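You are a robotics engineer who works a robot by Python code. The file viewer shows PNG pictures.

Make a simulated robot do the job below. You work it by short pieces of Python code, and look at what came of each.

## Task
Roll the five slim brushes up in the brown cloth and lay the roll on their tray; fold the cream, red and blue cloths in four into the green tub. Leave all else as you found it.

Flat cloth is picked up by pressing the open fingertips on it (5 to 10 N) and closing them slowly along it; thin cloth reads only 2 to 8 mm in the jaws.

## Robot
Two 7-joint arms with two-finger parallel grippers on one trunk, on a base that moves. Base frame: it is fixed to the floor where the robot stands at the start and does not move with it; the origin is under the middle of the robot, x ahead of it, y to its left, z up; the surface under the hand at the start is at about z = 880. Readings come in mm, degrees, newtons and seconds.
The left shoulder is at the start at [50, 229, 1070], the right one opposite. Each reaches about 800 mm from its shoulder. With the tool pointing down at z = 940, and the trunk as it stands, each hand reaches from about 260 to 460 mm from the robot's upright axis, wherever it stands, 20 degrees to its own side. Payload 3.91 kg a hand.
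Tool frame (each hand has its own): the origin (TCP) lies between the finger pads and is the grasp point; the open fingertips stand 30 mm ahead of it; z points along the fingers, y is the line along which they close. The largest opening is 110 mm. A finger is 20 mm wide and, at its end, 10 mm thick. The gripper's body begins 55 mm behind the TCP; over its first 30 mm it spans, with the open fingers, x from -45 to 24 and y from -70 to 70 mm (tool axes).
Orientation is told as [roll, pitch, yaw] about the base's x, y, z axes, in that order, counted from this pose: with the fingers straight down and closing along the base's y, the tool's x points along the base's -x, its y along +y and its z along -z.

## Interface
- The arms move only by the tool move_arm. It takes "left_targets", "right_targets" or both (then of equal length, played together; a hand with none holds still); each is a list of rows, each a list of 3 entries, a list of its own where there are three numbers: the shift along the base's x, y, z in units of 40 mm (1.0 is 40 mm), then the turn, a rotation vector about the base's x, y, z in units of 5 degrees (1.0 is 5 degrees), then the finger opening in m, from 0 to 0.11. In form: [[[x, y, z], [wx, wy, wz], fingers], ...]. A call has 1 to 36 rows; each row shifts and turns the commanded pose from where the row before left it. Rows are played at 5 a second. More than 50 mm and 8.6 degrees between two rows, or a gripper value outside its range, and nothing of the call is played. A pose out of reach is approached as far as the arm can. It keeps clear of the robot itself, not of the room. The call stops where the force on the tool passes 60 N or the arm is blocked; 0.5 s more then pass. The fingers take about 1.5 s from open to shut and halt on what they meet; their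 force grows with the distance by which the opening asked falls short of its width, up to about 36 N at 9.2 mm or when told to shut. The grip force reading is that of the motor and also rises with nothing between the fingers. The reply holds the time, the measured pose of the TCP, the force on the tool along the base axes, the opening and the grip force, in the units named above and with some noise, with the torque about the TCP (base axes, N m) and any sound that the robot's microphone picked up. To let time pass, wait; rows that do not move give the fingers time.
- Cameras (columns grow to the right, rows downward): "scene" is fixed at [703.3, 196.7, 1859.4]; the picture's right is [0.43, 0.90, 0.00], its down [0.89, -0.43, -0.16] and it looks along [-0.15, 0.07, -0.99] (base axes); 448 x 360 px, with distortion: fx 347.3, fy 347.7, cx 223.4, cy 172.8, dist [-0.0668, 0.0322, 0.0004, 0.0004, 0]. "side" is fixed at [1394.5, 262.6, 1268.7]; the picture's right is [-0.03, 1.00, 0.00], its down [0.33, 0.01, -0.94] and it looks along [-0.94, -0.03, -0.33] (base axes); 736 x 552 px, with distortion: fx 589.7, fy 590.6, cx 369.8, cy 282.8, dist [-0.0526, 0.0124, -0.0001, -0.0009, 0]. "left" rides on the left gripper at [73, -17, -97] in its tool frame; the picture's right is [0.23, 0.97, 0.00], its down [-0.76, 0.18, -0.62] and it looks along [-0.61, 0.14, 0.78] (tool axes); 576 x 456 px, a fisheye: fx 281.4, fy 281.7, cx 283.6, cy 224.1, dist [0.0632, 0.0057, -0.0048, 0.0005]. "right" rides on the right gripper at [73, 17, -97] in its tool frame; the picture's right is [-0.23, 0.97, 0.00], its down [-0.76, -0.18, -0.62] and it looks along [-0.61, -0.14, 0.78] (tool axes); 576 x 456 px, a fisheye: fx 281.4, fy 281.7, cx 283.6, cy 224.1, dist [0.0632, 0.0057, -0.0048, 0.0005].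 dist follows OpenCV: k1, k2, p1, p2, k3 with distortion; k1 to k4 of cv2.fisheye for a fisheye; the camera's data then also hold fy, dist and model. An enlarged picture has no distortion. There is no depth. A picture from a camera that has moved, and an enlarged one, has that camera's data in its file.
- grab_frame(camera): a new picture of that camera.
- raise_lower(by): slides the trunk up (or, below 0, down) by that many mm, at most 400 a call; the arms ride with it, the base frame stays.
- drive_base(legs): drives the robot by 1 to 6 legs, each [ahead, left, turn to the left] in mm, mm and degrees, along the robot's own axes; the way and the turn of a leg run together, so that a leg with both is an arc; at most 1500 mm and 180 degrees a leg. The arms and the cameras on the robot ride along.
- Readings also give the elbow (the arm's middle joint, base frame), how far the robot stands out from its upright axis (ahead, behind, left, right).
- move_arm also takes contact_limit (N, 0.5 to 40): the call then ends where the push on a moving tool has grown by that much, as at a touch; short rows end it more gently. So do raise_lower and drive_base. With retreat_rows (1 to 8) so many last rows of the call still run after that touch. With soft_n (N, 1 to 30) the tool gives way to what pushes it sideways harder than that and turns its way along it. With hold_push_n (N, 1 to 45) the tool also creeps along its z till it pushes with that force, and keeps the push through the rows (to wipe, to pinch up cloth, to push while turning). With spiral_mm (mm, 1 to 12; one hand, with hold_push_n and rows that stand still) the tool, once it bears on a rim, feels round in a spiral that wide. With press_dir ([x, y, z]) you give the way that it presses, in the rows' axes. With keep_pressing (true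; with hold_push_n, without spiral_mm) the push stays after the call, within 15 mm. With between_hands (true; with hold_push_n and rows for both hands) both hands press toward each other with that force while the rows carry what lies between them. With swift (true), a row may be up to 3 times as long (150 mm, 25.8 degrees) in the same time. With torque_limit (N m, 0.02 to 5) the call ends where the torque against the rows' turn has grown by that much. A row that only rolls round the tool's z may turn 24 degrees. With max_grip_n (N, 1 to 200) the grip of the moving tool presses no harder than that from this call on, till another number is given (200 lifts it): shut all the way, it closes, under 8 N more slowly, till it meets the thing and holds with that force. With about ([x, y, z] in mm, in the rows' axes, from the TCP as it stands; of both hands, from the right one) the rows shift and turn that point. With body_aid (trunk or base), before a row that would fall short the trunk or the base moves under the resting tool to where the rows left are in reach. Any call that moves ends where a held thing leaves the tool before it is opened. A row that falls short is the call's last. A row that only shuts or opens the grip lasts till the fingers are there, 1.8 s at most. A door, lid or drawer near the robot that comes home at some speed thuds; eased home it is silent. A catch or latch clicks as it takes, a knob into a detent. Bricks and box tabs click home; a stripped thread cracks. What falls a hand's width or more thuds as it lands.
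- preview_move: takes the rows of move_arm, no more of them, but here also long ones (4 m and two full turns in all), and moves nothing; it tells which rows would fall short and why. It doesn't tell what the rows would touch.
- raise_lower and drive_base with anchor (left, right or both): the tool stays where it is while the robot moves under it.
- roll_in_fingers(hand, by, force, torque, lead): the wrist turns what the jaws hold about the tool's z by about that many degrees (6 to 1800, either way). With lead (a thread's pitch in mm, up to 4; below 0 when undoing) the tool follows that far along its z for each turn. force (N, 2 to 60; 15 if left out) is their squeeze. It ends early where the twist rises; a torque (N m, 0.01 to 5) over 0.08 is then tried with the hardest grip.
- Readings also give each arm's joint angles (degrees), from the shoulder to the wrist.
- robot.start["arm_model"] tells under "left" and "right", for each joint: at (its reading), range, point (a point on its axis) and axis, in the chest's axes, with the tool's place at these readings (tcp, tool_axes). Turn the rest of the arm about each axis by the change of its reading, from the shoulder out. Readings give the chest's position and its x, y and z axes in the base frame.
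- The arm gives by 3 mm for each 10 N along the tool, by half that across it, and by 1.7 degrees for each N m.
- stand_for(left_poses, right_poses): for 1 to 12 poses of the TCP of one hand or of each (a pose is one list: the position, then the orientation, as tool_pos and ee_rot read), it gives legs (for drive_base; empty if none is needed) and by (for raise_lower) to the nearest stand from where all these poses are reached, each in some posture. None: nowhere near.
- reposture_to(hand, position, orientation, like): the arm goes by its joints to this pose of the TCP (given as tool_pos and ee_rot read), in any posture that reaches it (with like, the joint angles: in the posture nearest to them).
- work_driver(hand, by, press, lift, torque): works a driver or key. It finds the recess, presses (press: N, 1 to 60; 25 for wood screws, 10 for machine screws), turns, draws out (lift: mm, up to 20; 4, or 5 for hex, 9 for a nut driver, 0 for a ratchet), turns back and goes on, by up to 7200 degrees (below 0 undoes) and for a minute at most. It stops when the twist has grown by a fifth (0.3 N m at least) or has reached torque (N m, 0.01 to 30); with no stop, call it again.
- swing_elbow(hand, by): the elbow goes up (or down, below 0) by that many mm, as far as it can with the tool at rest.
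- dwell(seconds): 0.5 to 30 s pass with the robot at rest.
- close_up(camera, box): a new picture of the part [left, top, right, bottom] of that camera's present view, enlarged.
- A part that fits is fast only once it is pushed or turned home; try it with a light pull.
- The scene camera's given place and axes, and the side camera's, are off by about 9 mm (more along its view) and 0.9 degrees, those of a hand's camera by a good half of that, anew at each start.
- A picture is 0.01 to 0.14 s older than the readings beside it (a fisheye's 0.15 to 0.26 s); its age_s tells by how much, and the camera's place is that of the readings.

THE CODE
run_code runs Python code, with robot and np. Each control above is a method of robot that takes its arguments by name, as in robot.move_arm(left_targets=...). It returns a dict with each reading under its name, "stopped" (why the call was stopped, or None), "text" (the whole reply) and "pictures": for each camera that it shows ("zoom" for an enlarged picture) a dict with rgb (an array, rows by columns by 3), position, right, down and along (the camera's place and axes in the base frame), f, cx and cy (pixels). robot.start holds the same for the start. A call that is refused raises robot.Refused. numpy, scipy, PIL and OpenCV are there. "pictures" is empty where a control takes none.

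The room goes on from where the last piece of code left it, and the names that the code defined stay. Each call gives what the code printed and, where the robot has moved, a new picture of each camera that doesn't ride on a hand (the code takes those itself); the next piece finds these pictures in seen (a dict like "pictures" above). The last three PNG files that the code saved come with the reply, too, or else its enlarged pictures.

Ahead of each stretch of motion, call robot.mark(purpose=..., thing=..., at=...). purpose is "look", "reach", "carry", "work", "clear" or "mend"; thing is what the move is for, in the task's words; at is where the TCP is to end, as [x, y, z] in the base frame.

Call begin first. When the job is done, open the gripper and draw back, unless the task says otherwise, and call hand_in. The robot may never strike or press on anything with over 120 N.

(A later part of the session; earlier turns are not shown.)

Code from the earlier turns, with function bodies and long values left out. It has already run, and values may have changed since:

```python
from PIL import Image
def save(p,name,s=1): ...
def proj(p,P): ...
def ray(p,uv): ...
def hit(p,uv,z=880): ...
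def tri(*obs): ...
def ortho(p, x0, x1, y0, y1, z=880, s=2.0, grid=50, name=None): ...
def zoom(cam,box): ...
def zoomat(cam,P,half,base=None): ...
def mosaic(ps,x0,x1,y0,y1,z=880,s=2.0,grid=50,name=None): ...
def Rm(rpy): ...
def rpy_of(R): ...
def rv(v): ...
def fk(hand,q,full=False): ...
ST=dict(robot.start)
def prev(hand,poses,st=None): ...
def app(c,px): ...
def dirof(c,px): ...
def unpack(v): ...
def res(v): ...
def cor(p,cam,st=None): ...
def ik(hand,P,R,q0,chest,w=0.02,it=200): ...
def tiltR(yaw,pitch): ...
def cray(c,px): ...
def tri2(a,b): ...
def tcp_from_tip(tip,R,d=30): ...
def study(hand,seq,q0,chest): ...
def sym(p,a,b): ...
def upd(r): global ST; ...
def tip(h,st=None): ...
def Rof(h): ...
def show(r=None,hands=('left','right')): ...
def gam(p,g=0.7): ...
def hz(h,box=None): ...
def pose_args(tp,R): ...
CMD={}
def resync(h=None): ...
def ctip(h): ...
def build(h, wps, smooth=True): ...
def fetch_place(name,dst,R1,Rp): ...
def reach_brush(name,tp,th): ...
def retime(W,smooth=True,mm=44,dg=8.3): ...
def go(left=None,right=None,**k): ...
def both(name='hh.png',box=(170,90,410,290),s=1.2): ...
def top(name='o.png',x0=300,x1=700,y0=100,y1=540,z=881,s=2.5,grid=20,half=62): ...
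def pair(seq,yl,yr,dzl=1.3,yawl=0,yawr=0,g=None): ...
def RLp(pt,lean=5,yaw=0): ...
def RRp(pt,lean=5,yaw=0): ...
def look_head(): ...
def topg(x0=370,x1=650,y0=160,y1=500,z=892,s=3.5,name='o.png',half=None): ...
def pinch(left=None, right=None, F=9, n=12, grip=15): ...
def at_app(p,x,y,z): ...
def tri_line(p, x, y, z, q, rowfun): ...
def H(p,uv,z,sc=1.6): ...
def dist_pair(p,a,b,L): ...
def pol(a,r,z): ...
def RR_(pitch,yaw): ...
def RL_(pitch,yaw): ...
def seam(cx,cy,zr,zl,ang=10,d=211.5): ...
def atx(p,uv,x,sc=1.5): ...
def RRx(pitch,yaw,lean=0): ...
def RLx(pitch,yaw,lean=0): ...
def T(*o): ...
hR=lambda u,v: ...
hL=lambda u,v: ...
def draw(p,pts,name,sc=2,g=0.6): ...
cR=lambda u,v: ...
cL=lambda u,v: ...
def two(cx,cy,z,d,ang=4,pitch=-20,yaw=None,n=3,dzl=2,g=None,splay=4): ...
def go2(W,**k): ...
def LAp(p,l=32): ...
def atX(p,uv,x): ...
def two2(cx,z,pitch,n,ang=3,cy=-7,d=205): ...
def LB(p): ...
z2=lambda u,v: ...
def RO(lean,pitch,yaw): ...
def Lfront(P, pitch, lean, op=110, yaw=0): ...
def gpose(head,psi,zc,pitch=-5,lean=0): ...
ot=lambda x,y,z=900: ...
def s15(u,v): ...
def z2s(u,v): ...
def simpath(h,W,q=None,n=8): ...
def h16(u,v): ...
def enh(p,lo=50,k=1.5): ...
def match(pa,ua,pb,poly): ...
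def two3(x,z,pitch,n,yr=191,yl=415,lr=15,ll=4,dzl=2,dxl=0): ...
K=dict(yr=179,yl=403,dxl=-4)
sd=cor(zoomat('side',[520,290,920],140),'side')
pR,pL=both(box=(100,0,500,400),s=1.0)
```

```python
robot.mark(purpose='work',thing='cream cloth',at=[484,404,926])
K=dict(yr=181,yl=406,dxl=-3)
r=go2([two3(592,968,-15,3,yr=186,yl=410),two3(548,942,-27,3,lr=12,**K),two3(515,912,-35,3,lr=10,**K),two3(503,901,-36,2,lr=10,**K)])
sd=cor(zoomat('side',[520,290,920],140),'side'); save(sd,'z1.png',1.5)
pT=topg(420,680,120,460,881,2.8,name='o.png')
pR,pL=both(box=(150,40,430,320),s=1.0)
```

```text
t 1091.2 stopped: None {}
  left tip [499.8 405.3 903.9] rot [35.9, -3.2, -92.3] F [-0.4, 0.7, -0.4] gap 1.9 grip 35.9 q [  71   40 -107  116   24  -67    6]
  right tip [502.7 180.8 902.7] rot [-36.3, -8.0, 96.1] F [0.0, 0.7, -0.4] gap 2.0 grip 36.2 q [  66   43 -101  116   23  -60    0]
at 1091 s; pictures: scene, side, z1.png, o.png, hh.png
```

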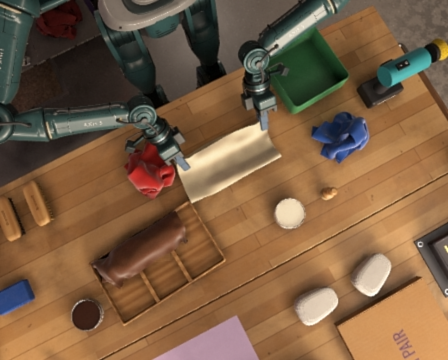

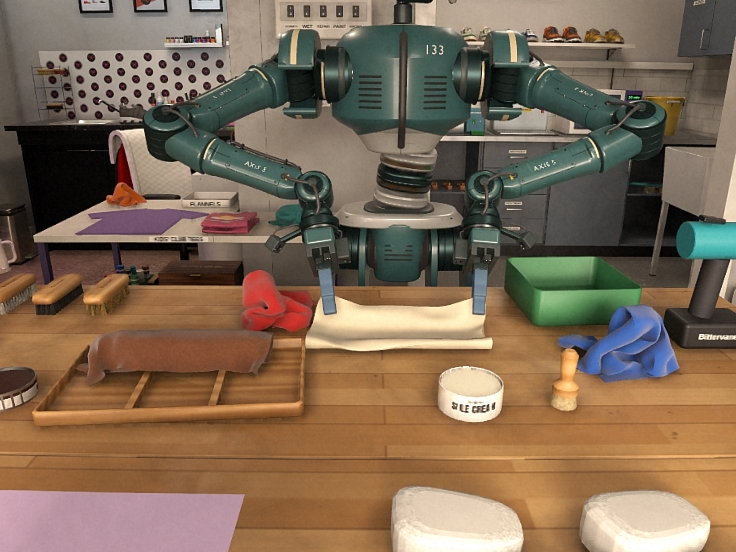

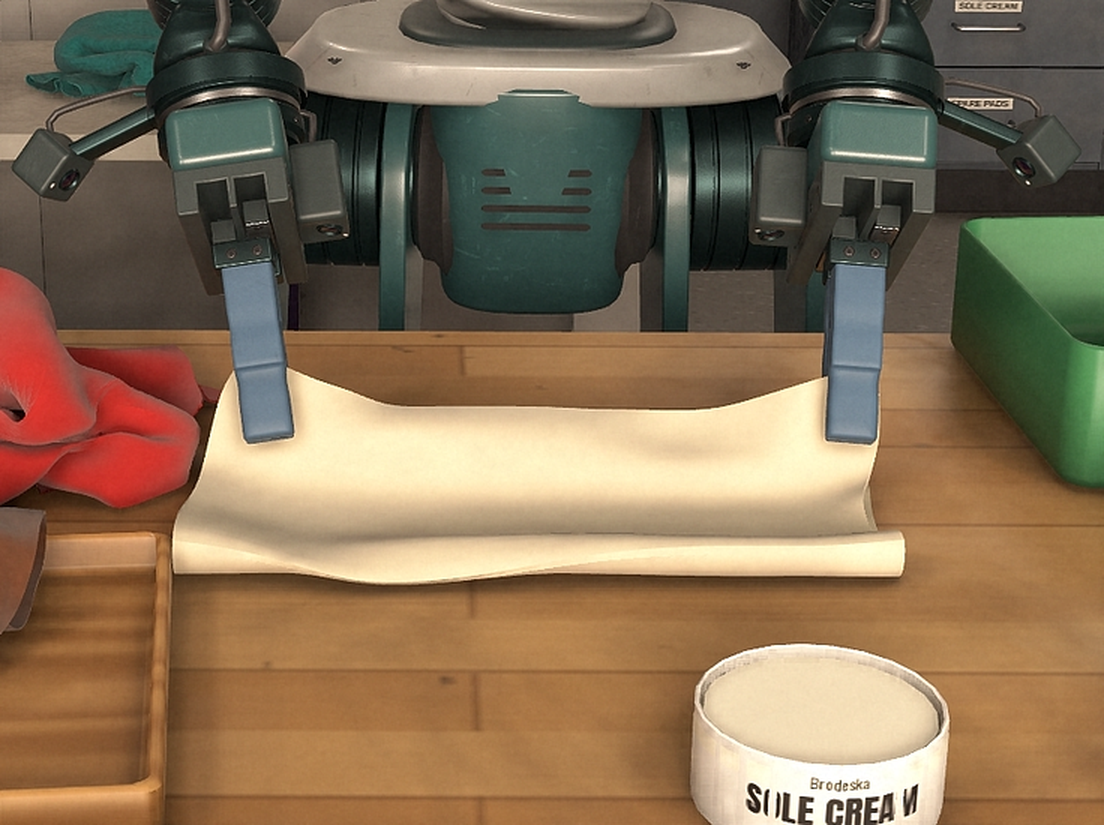

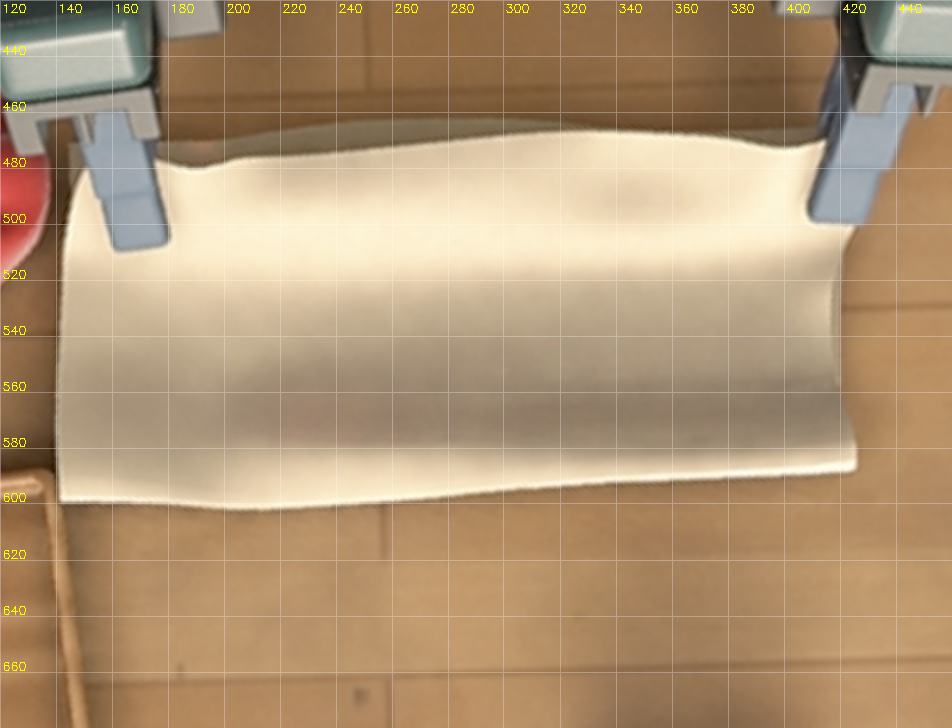

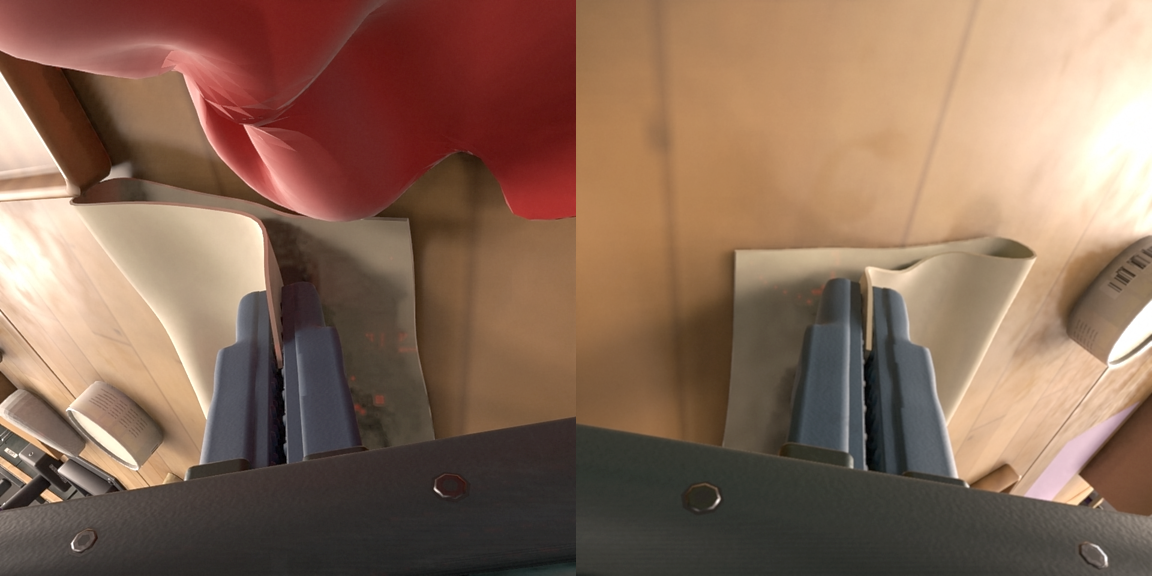

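```python
robot.mark(purpose='clear',thing='cream cloth',at=[430,404,960])
r=go(right=[([499,181,903],None,14,2),([458,183,910],None,18,3),([440,165,975],RRx(-25,0,8),30,3),([445,100,1030],RRx(-10,0,0),40,4)],
     left=[([496,406,904],None,14,2),([455,404,911],None,18,3),([450,385,965],RLx(-25,20,4),30,3),([490,330,985],RLx(-10,60,0),40,4)])
pT=topg(420,680,120,460,881,2.8,name='o.png')
sd=cor(zoomat('side',[520,290,920],140),'side'); save(sd,'z1.png',1.5)
```

```text
t 1095.1 stopped: None {}
  left tip [489.4 329.4 986.1] rot [10.2, 0.2, -30.1] F [-0.5, 1.5, 0.0] gap 38.9 grip 0.0 q [  73   16  -82   95   67 -102   46]
  right tip [ 445.4   99.6 1032.1] rot [-10.1, -0.2, 90.1] F [0.2, -0.1, -0.4] gap 40.1 grip 0.0 q [ 86  54 -90 124  77 -85 -20]
at 1095 s; pictures: scene, side, o.png, z1.png
```

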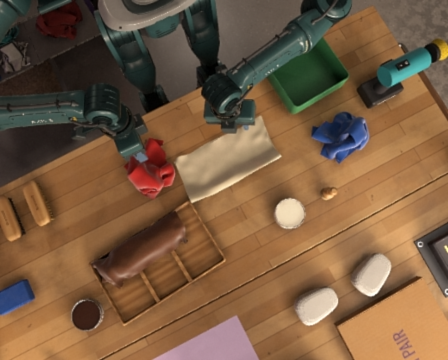

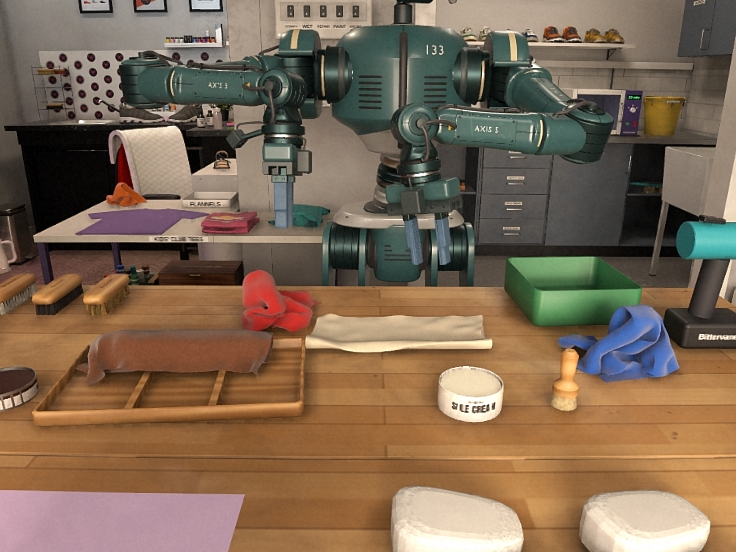

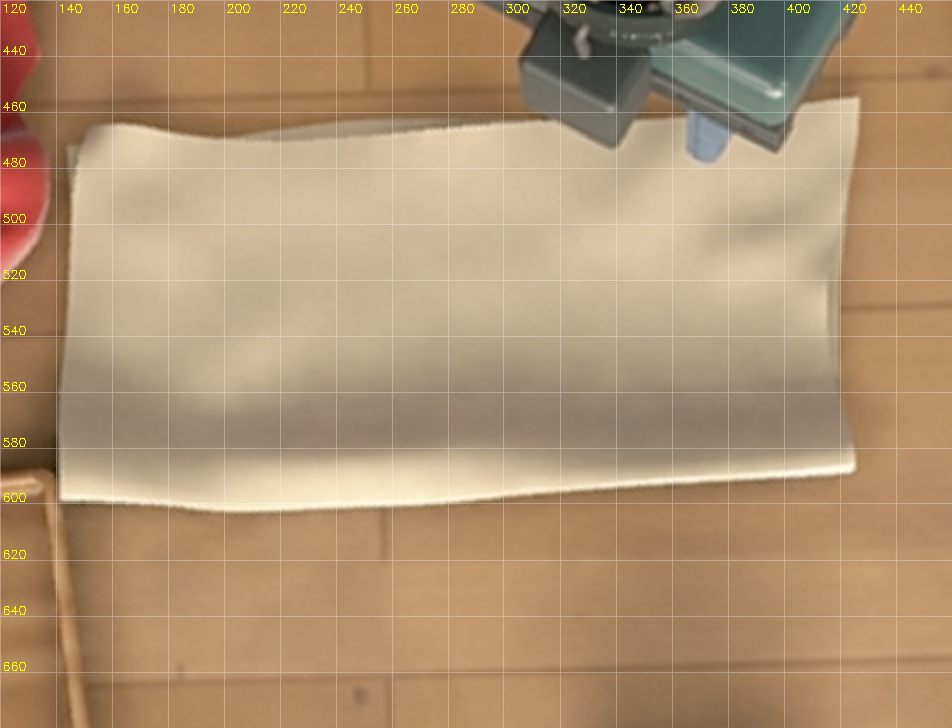

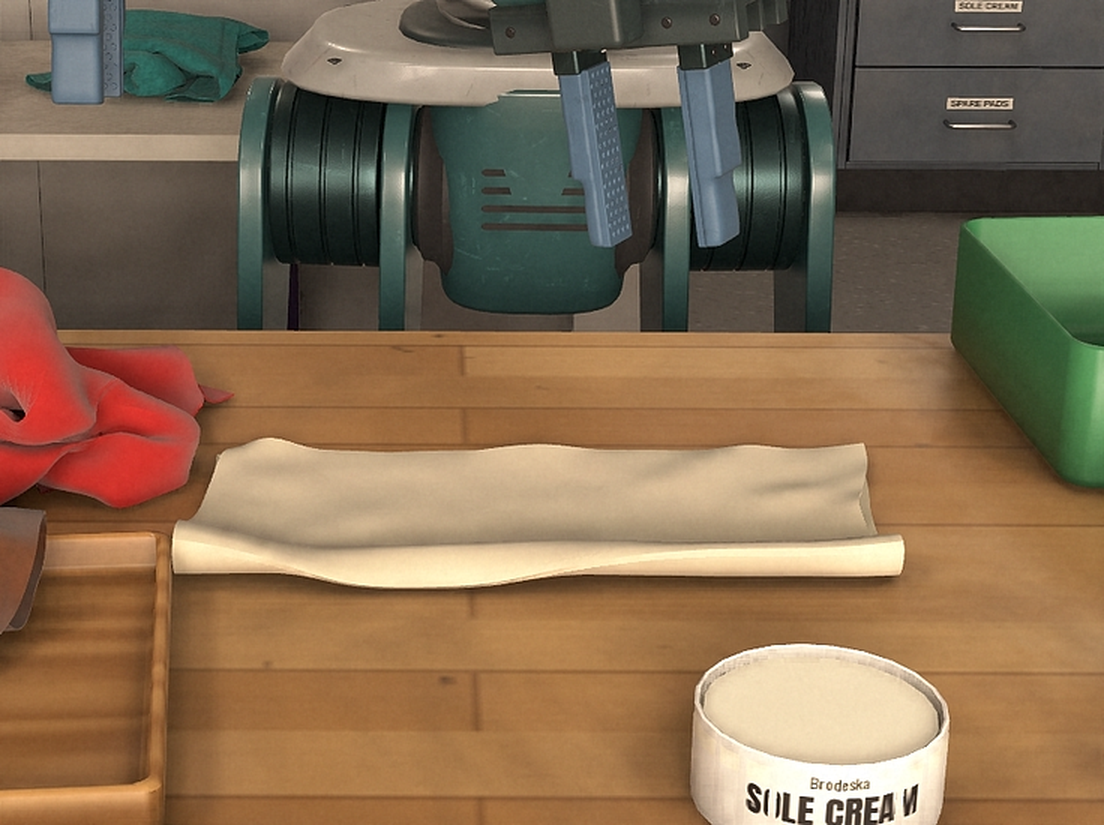

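```python
robot.mark(purpose='reach',thing='cream cloth middle',at=[540,283,917])
r=go(left=[([535,288,925],RR_(-2,-3),46,4),([540,283,890],RR_(0,1),46,3)])
pL=hz('left',(150,40,430,320)); save(pL,'z2.png',1.6)
robot.mark(purpose='work',thing='cream cloth',at=[540,283,915])
r=go(left=[(None,None,46,3)],hold_push_n=7,press_dir=[0,0,-1],check=False)
CMD['left'][2]=46
r=go(left=[(None,None,0,5)],hold_push_n=7,press_dir=[0,0,-1],check=False,smooth=False)
CMD['left'][2]=0
pL=hz('left',(150,40,430,320)); save(pL,'o.png',1.6)
sd=cor(zoomat('side',[540,290,920],140),'side'); save(sd,'z1.png',1.5)
```

```text
t 1097.2 stopped: None {}
  left tip [539.4 282.4 891. ] rot [-0.2, 0.0, 1.1] F [-1.0, 1.8, 0.0] gap 44.9 grip 0.1 q [ 63   6 -79  68  62 -87  60]
t 1098.2 stopped: None {}
  left tip [539.5 282.8 884.2] rot [-0.1, -0.1, 1.1] F [-1.5, 2.7, 5.2] gap 45.1 grip 0.2 q [ 63   6 -79  67  62 -86  60]
t 1105.2 stopped: None {}
  left tip [540.3 281.7 884. ] rot [-0.2, -0.3, 1.1] F [-0.4, 0.6, 5.8] gap 3.1 grip 18.0 q [ 62   6 -79  67  62 -86  60]
at 1105 s; pictures: scene, side, z2.png, o.png, z1.png
```

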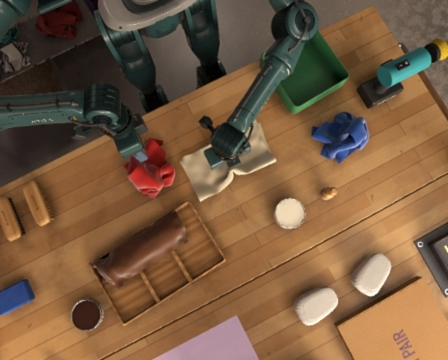

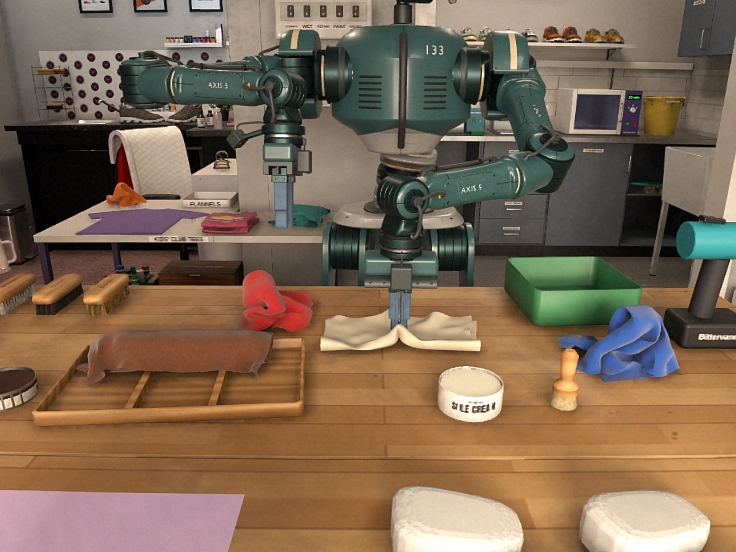

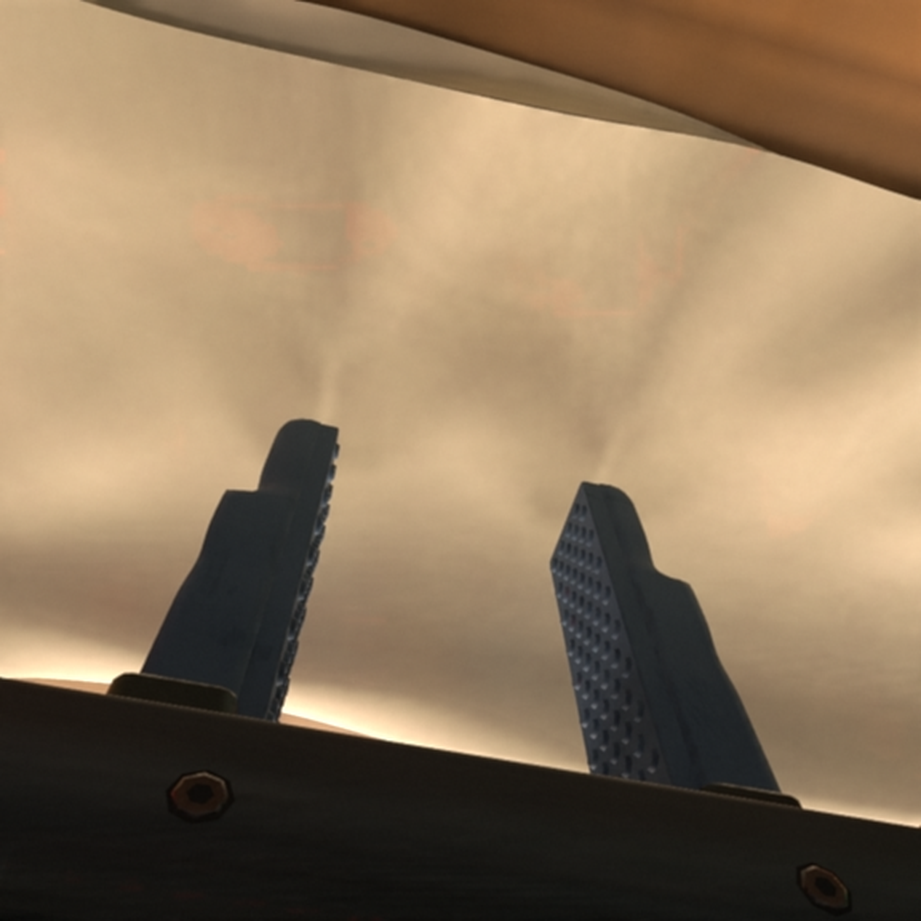

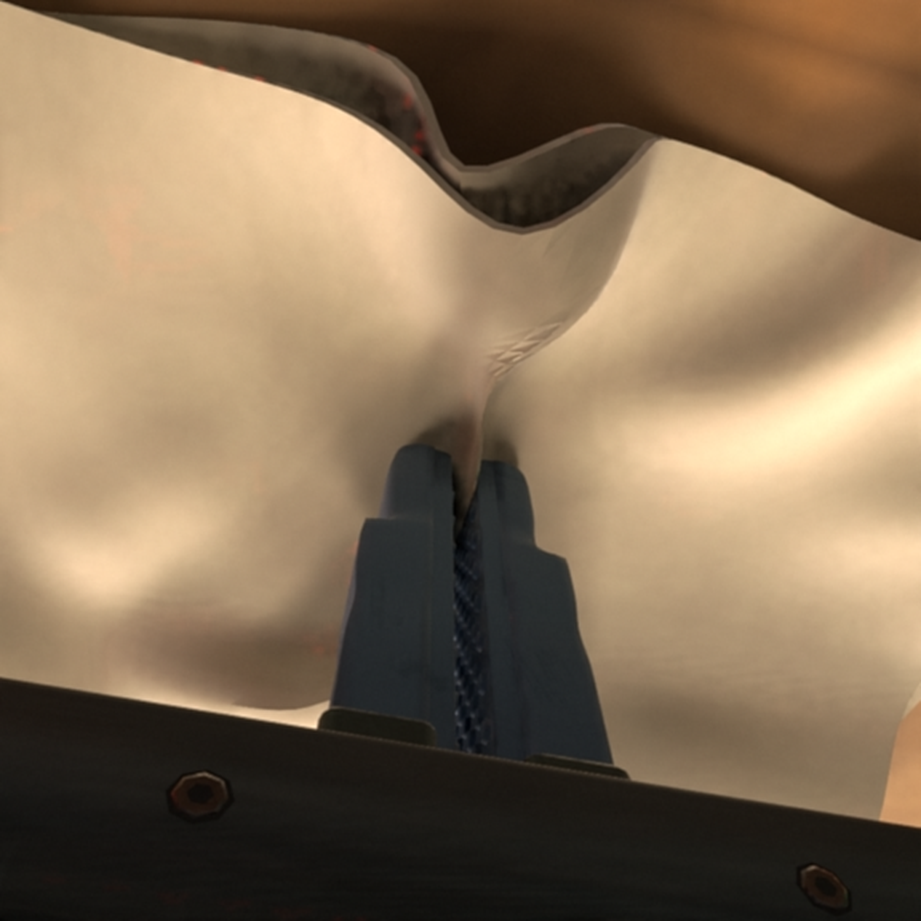

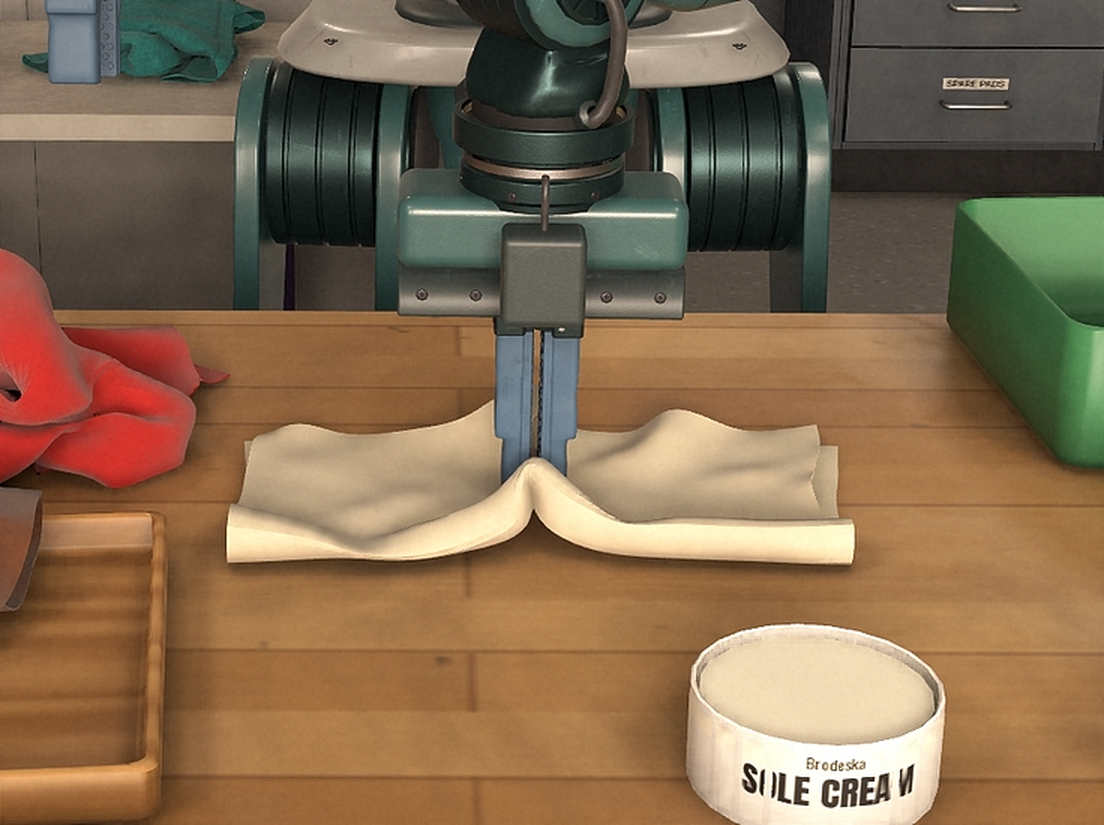

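```python
robot.mark(purpose='carry',thing='cream cloth',at=[535,290,1000])
resync('left'); CMD['left'][2]=0
r=go(left=[([538,285,965],None,0,6)])
pL=hz('left',(130,20,450,340)); save(pL,'o.png',1.6)
sd=cor(zoomat('side',[540,290,930],140),'side'); save(sd,'z1.png',1.5)
```

```text
t 1106.8 stopped: None {}
  left tip [536.7 286.3 962.1] rot [-0.1, -0.1, 1.1] F [-0.6, 1.8, -0.3] gap 3.1 grip 18.0 q [ 68   8 -74  75  65 -96  64]
at 1107 s; pictures: scene, side, o.png, z1.png
```

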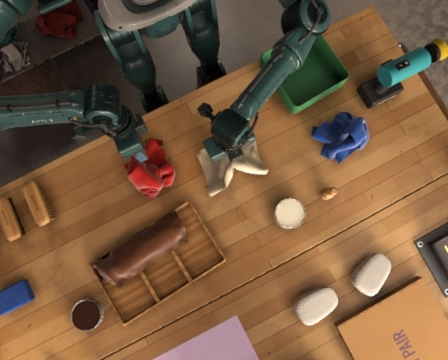

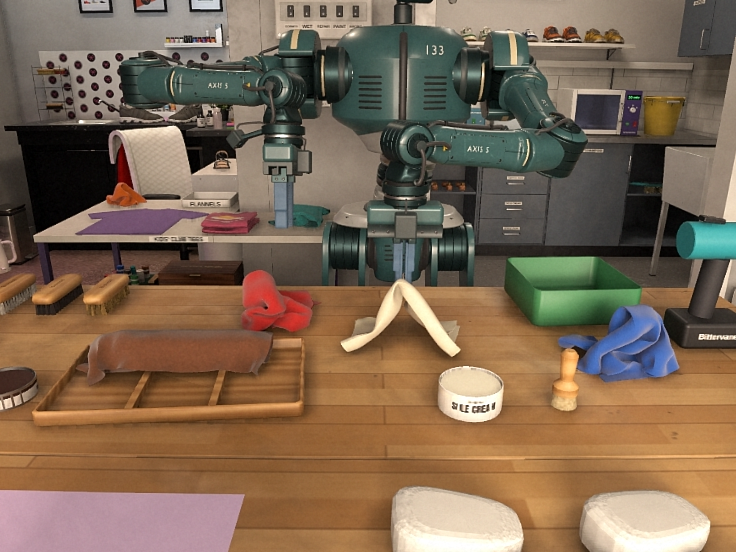

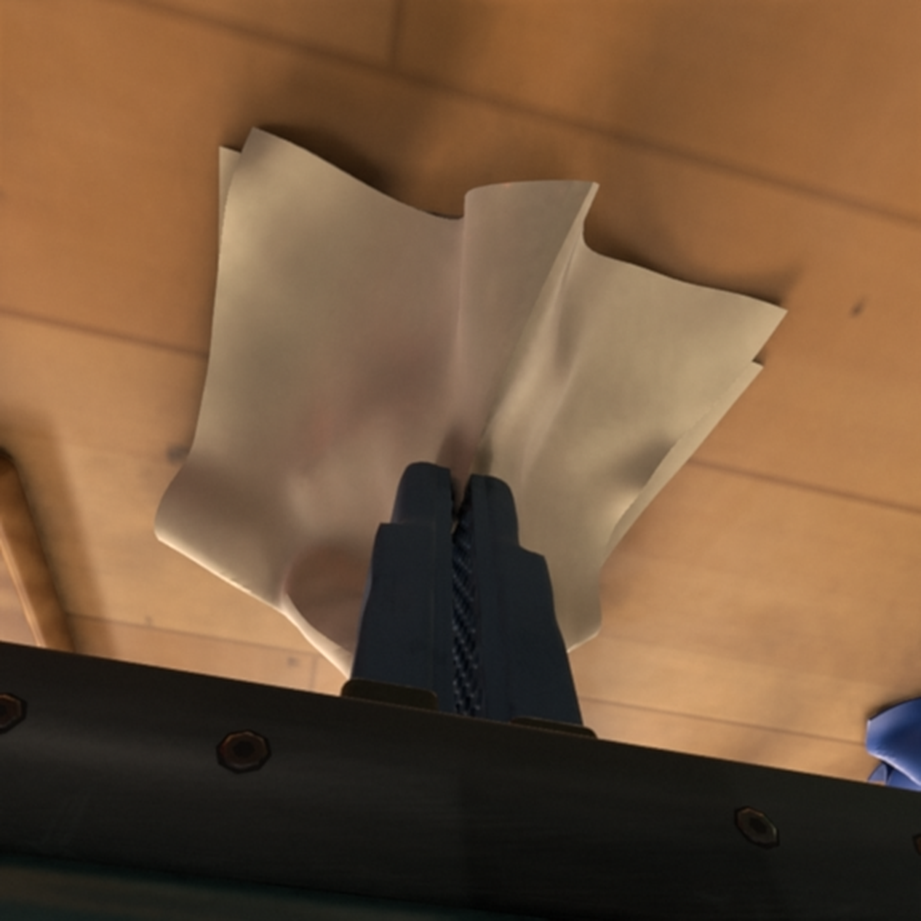

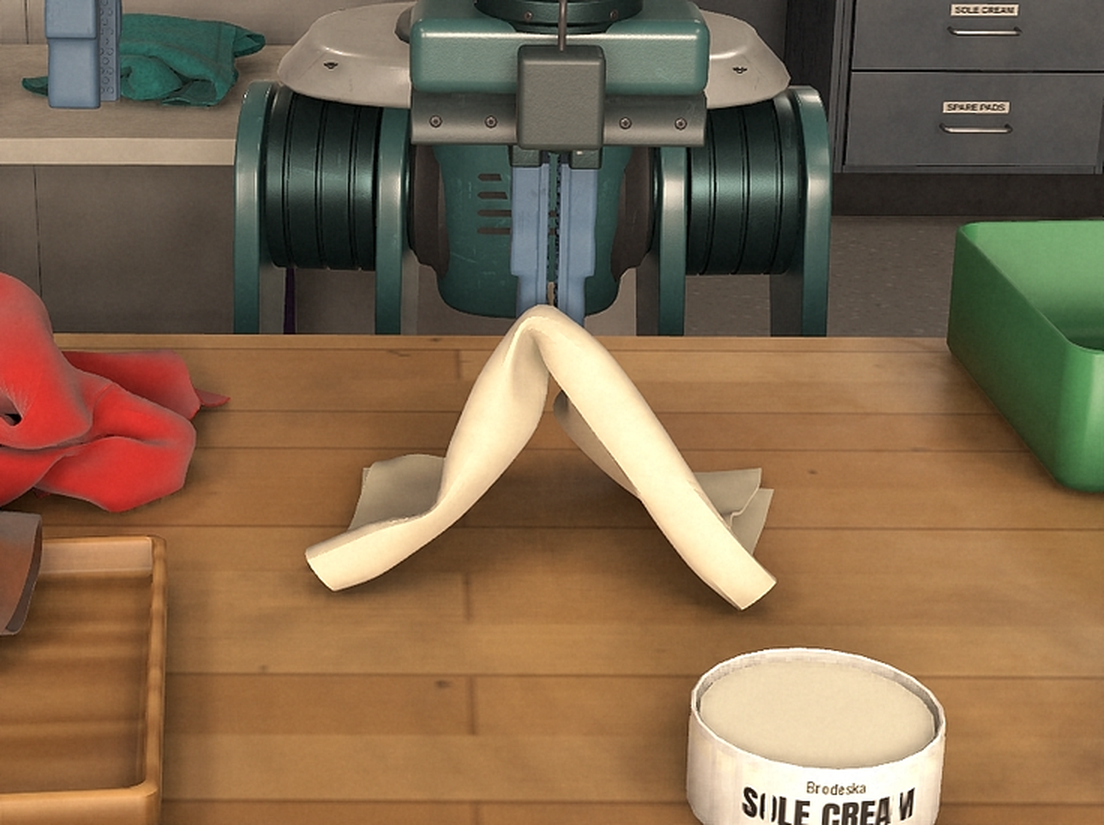

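```python
robot.mark(purpose='carry',thing='cream cloth',at=[470,380,1120])
r=go(left=[([532,292,1030],RR_(-3,2),0,4),([470,380,1095],RR_(-3,5),0,6)])
pL=hz('left',(130,20,450,340)); save(pL,'z2.png',1.6)
sd=cor(zoomat('side',[470,480,990],140),'side'); save(sd,'z1.png',1.5)
pT=topg(270,540,450,740,945,3.2,name='o.png')
```

```text
t 1109.4 stopped: None {}
  left tip [ 469.1  381.  1091.3] rot [0.5, -2.8, 4.8] F [-0.5, 1.8, -0.1] gap 3.1 grip 18.0 q [  88   31  -79  107   88 -100   81]
at 1111 s; pictures: scene, side, z2.png, z1.png, o.png
```

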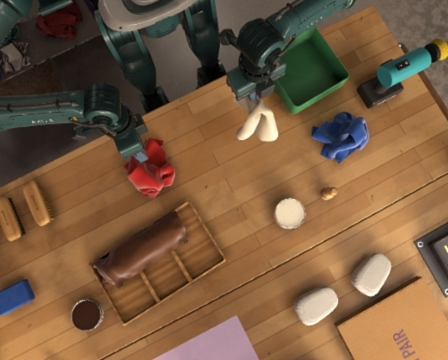

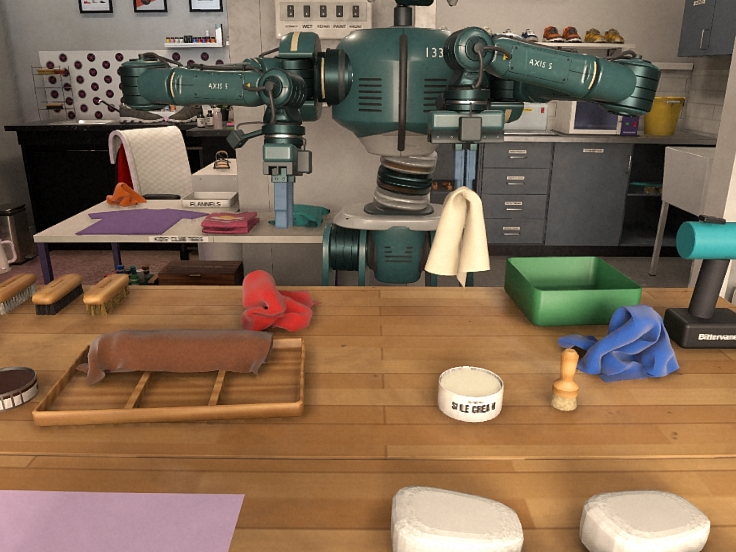

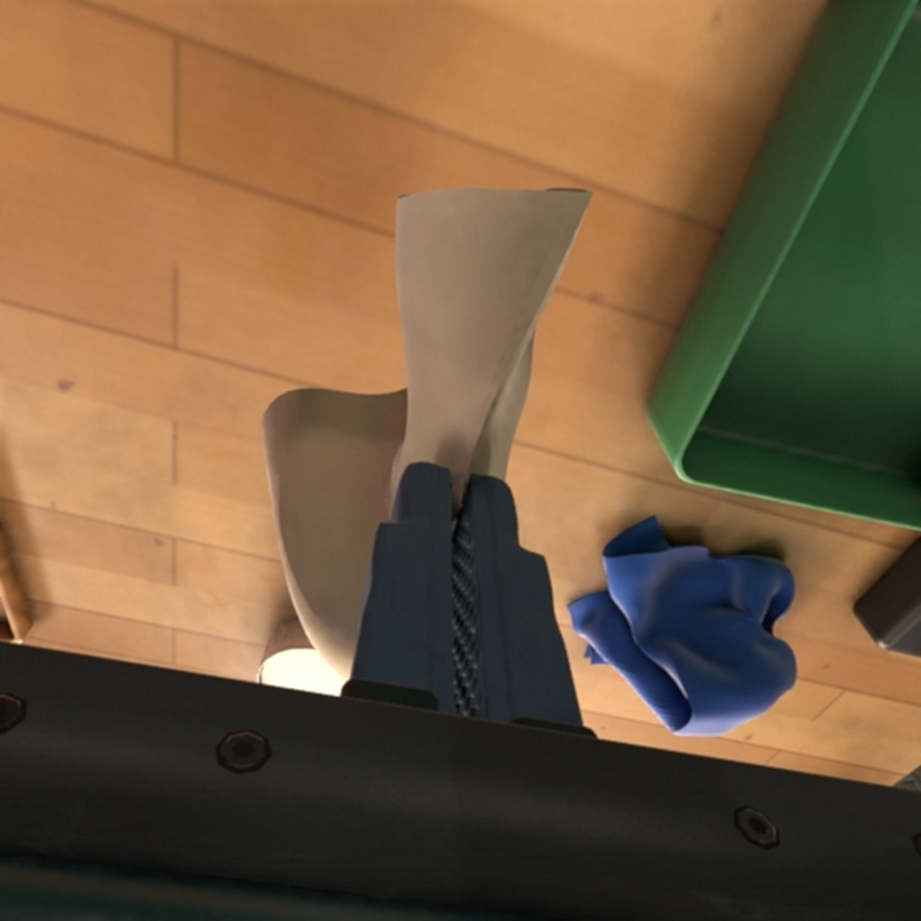

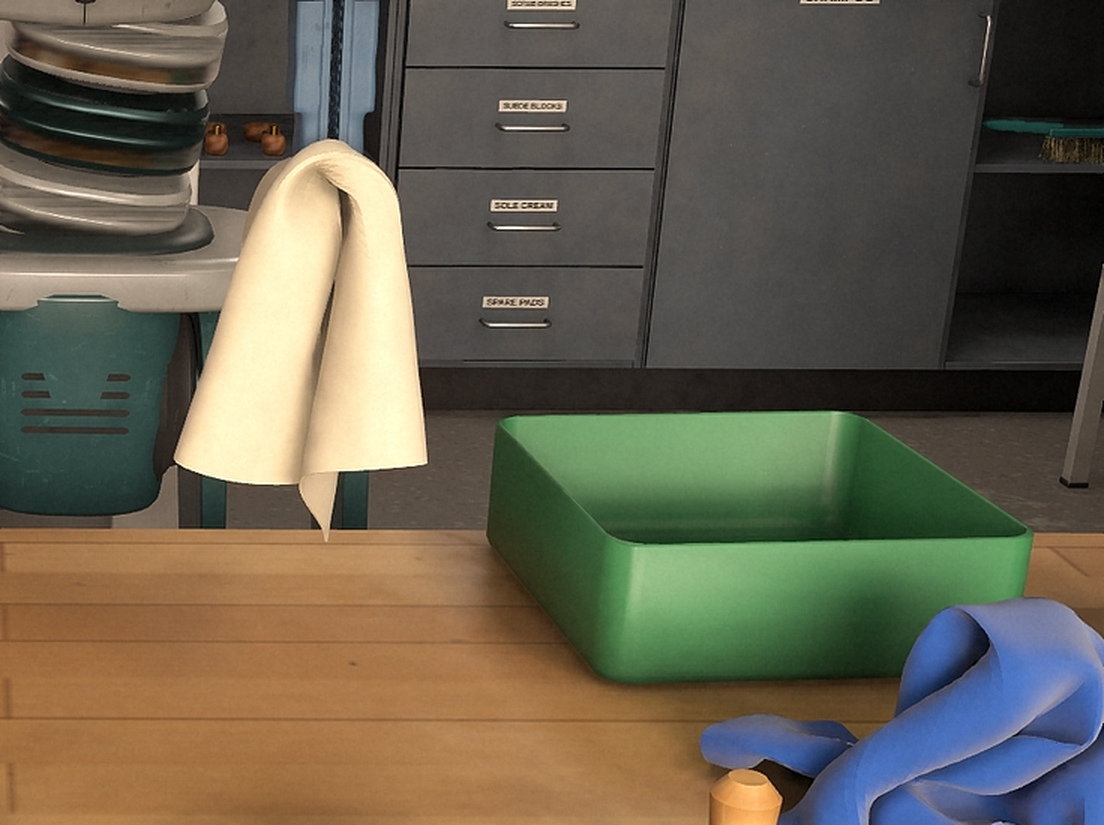

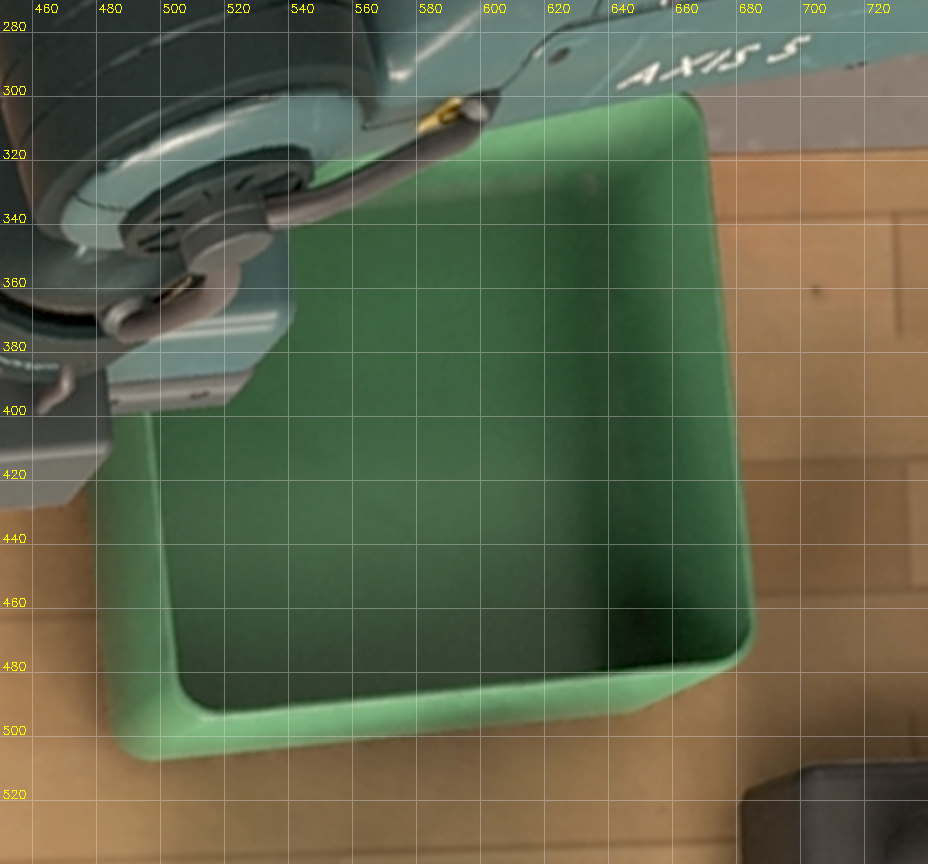

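```python
def LT(lean,pitch=0,yaw=5): return rv([0,0,yaw])@rv([-lean,0,0])@RR_(pitch,0)
robot.mark(purpose='carry',thing='cream cloth into green tub',at=[404,627,968])
r=go(left=[([425,440,1075],LT(5),0,3),([412,510,1040],LT(15),0,3),([408,570,990],LT(28),0,3),([405,606,950],LT(35),0,3)])
print(ST['left_elbow'])
pL=hz('left',(100,0,480,380)); save(pL,'z2.png',1.6)
sd=cor(zoomat('side',[410,560,950],100),'side'); save(sd,'z1.png',1.5)
pT=topg(270,540,430,740,945,3.0,name='o.png')
```

```text
t 1113.9 stopped: None {}
  left tip [404.4 607.5 946.9] rot [-34.8, 0.1, 4.7] F [-1.6, 2.2, -0.2] gap 2.9 grip 17.7 q [ 53  85 -77 107 117 -56  10]
[126.1, 824.0, 1242.9]
at 1114 s; pictures: scene, side, z2.png, z1.png, o.png
```

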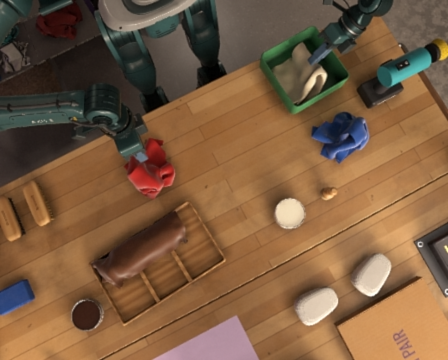

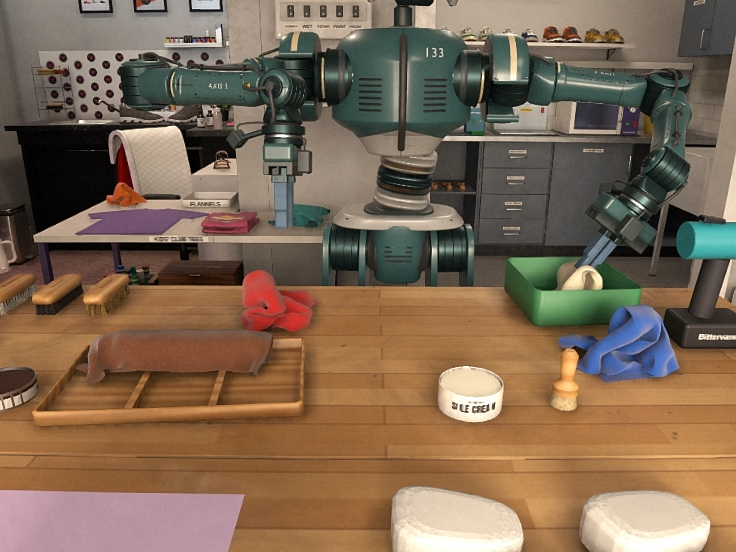

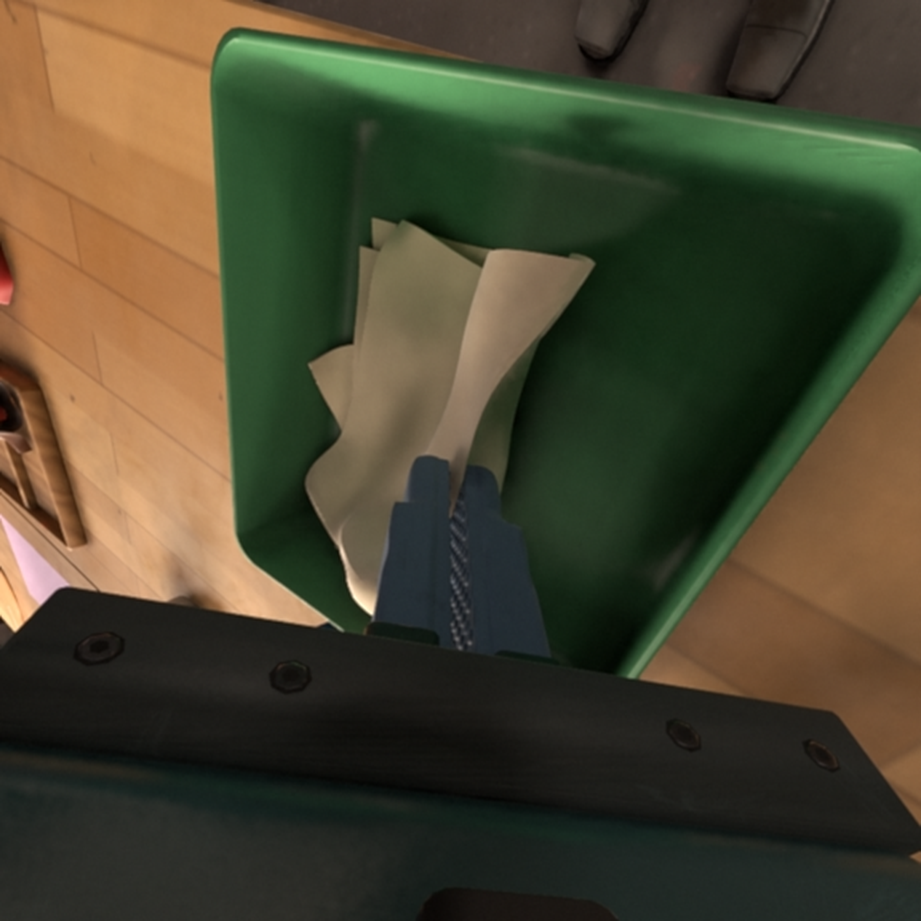

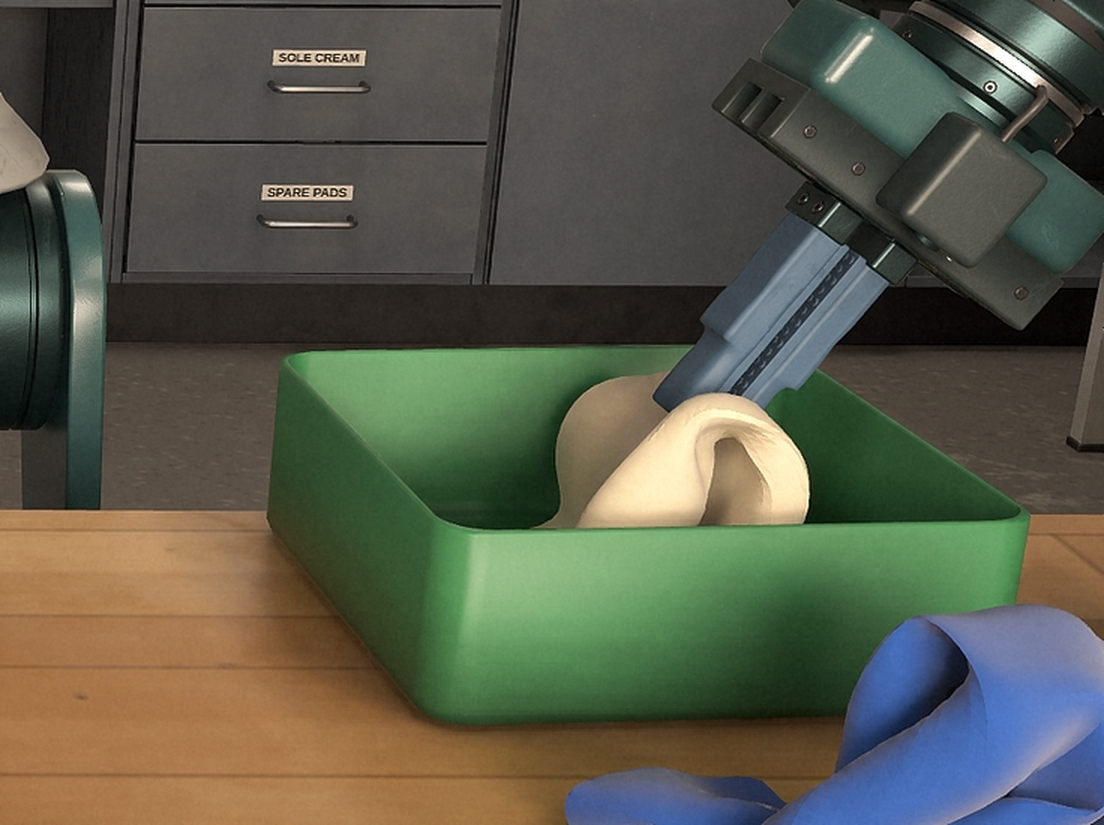

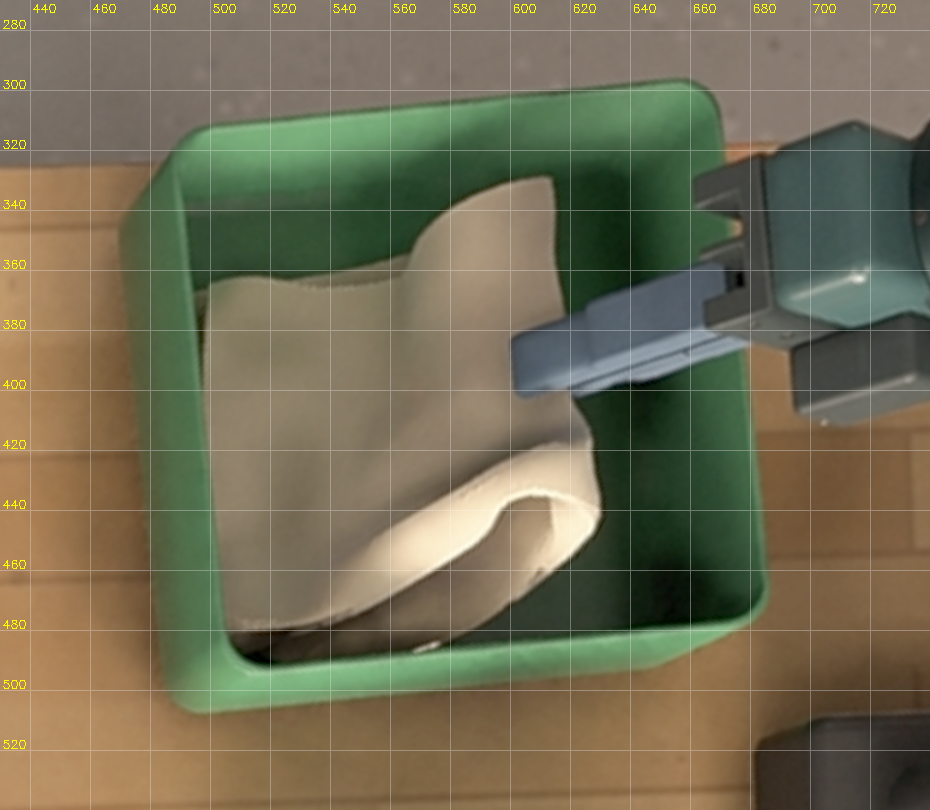

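```python
pL=hz('left',(200,70,380,250)); Image.fromarray(gam(pL,0.7)).resize((1037,1037),Image.LANCZOS).save('z2.png')
for q in [(372,218),(403,220),(360,247),(308,363),(308,480)]:
    pass
pF=hz('left',(100,0,480,380))
for q in [(372,218),(403,220),(360,247),(308,363),(350,345),(308,480),(340,430)]: print(q,hit(pF,h16(*q),890))
```

```text
(372, 218) [349.  511.4 890. ]
(403, 220) [345.3 526.1 890. ]
(360, 247) [359.9 507.8 890. ]
(308, 363) [416.  486.9 890. ]
(350, 345) [397.3 511.  890. ]
(308, 480) [478.2 497.  890. ]
(340, 430) [438.3 513.6 890. ]
at 1114 s; pictures: z2.png
```

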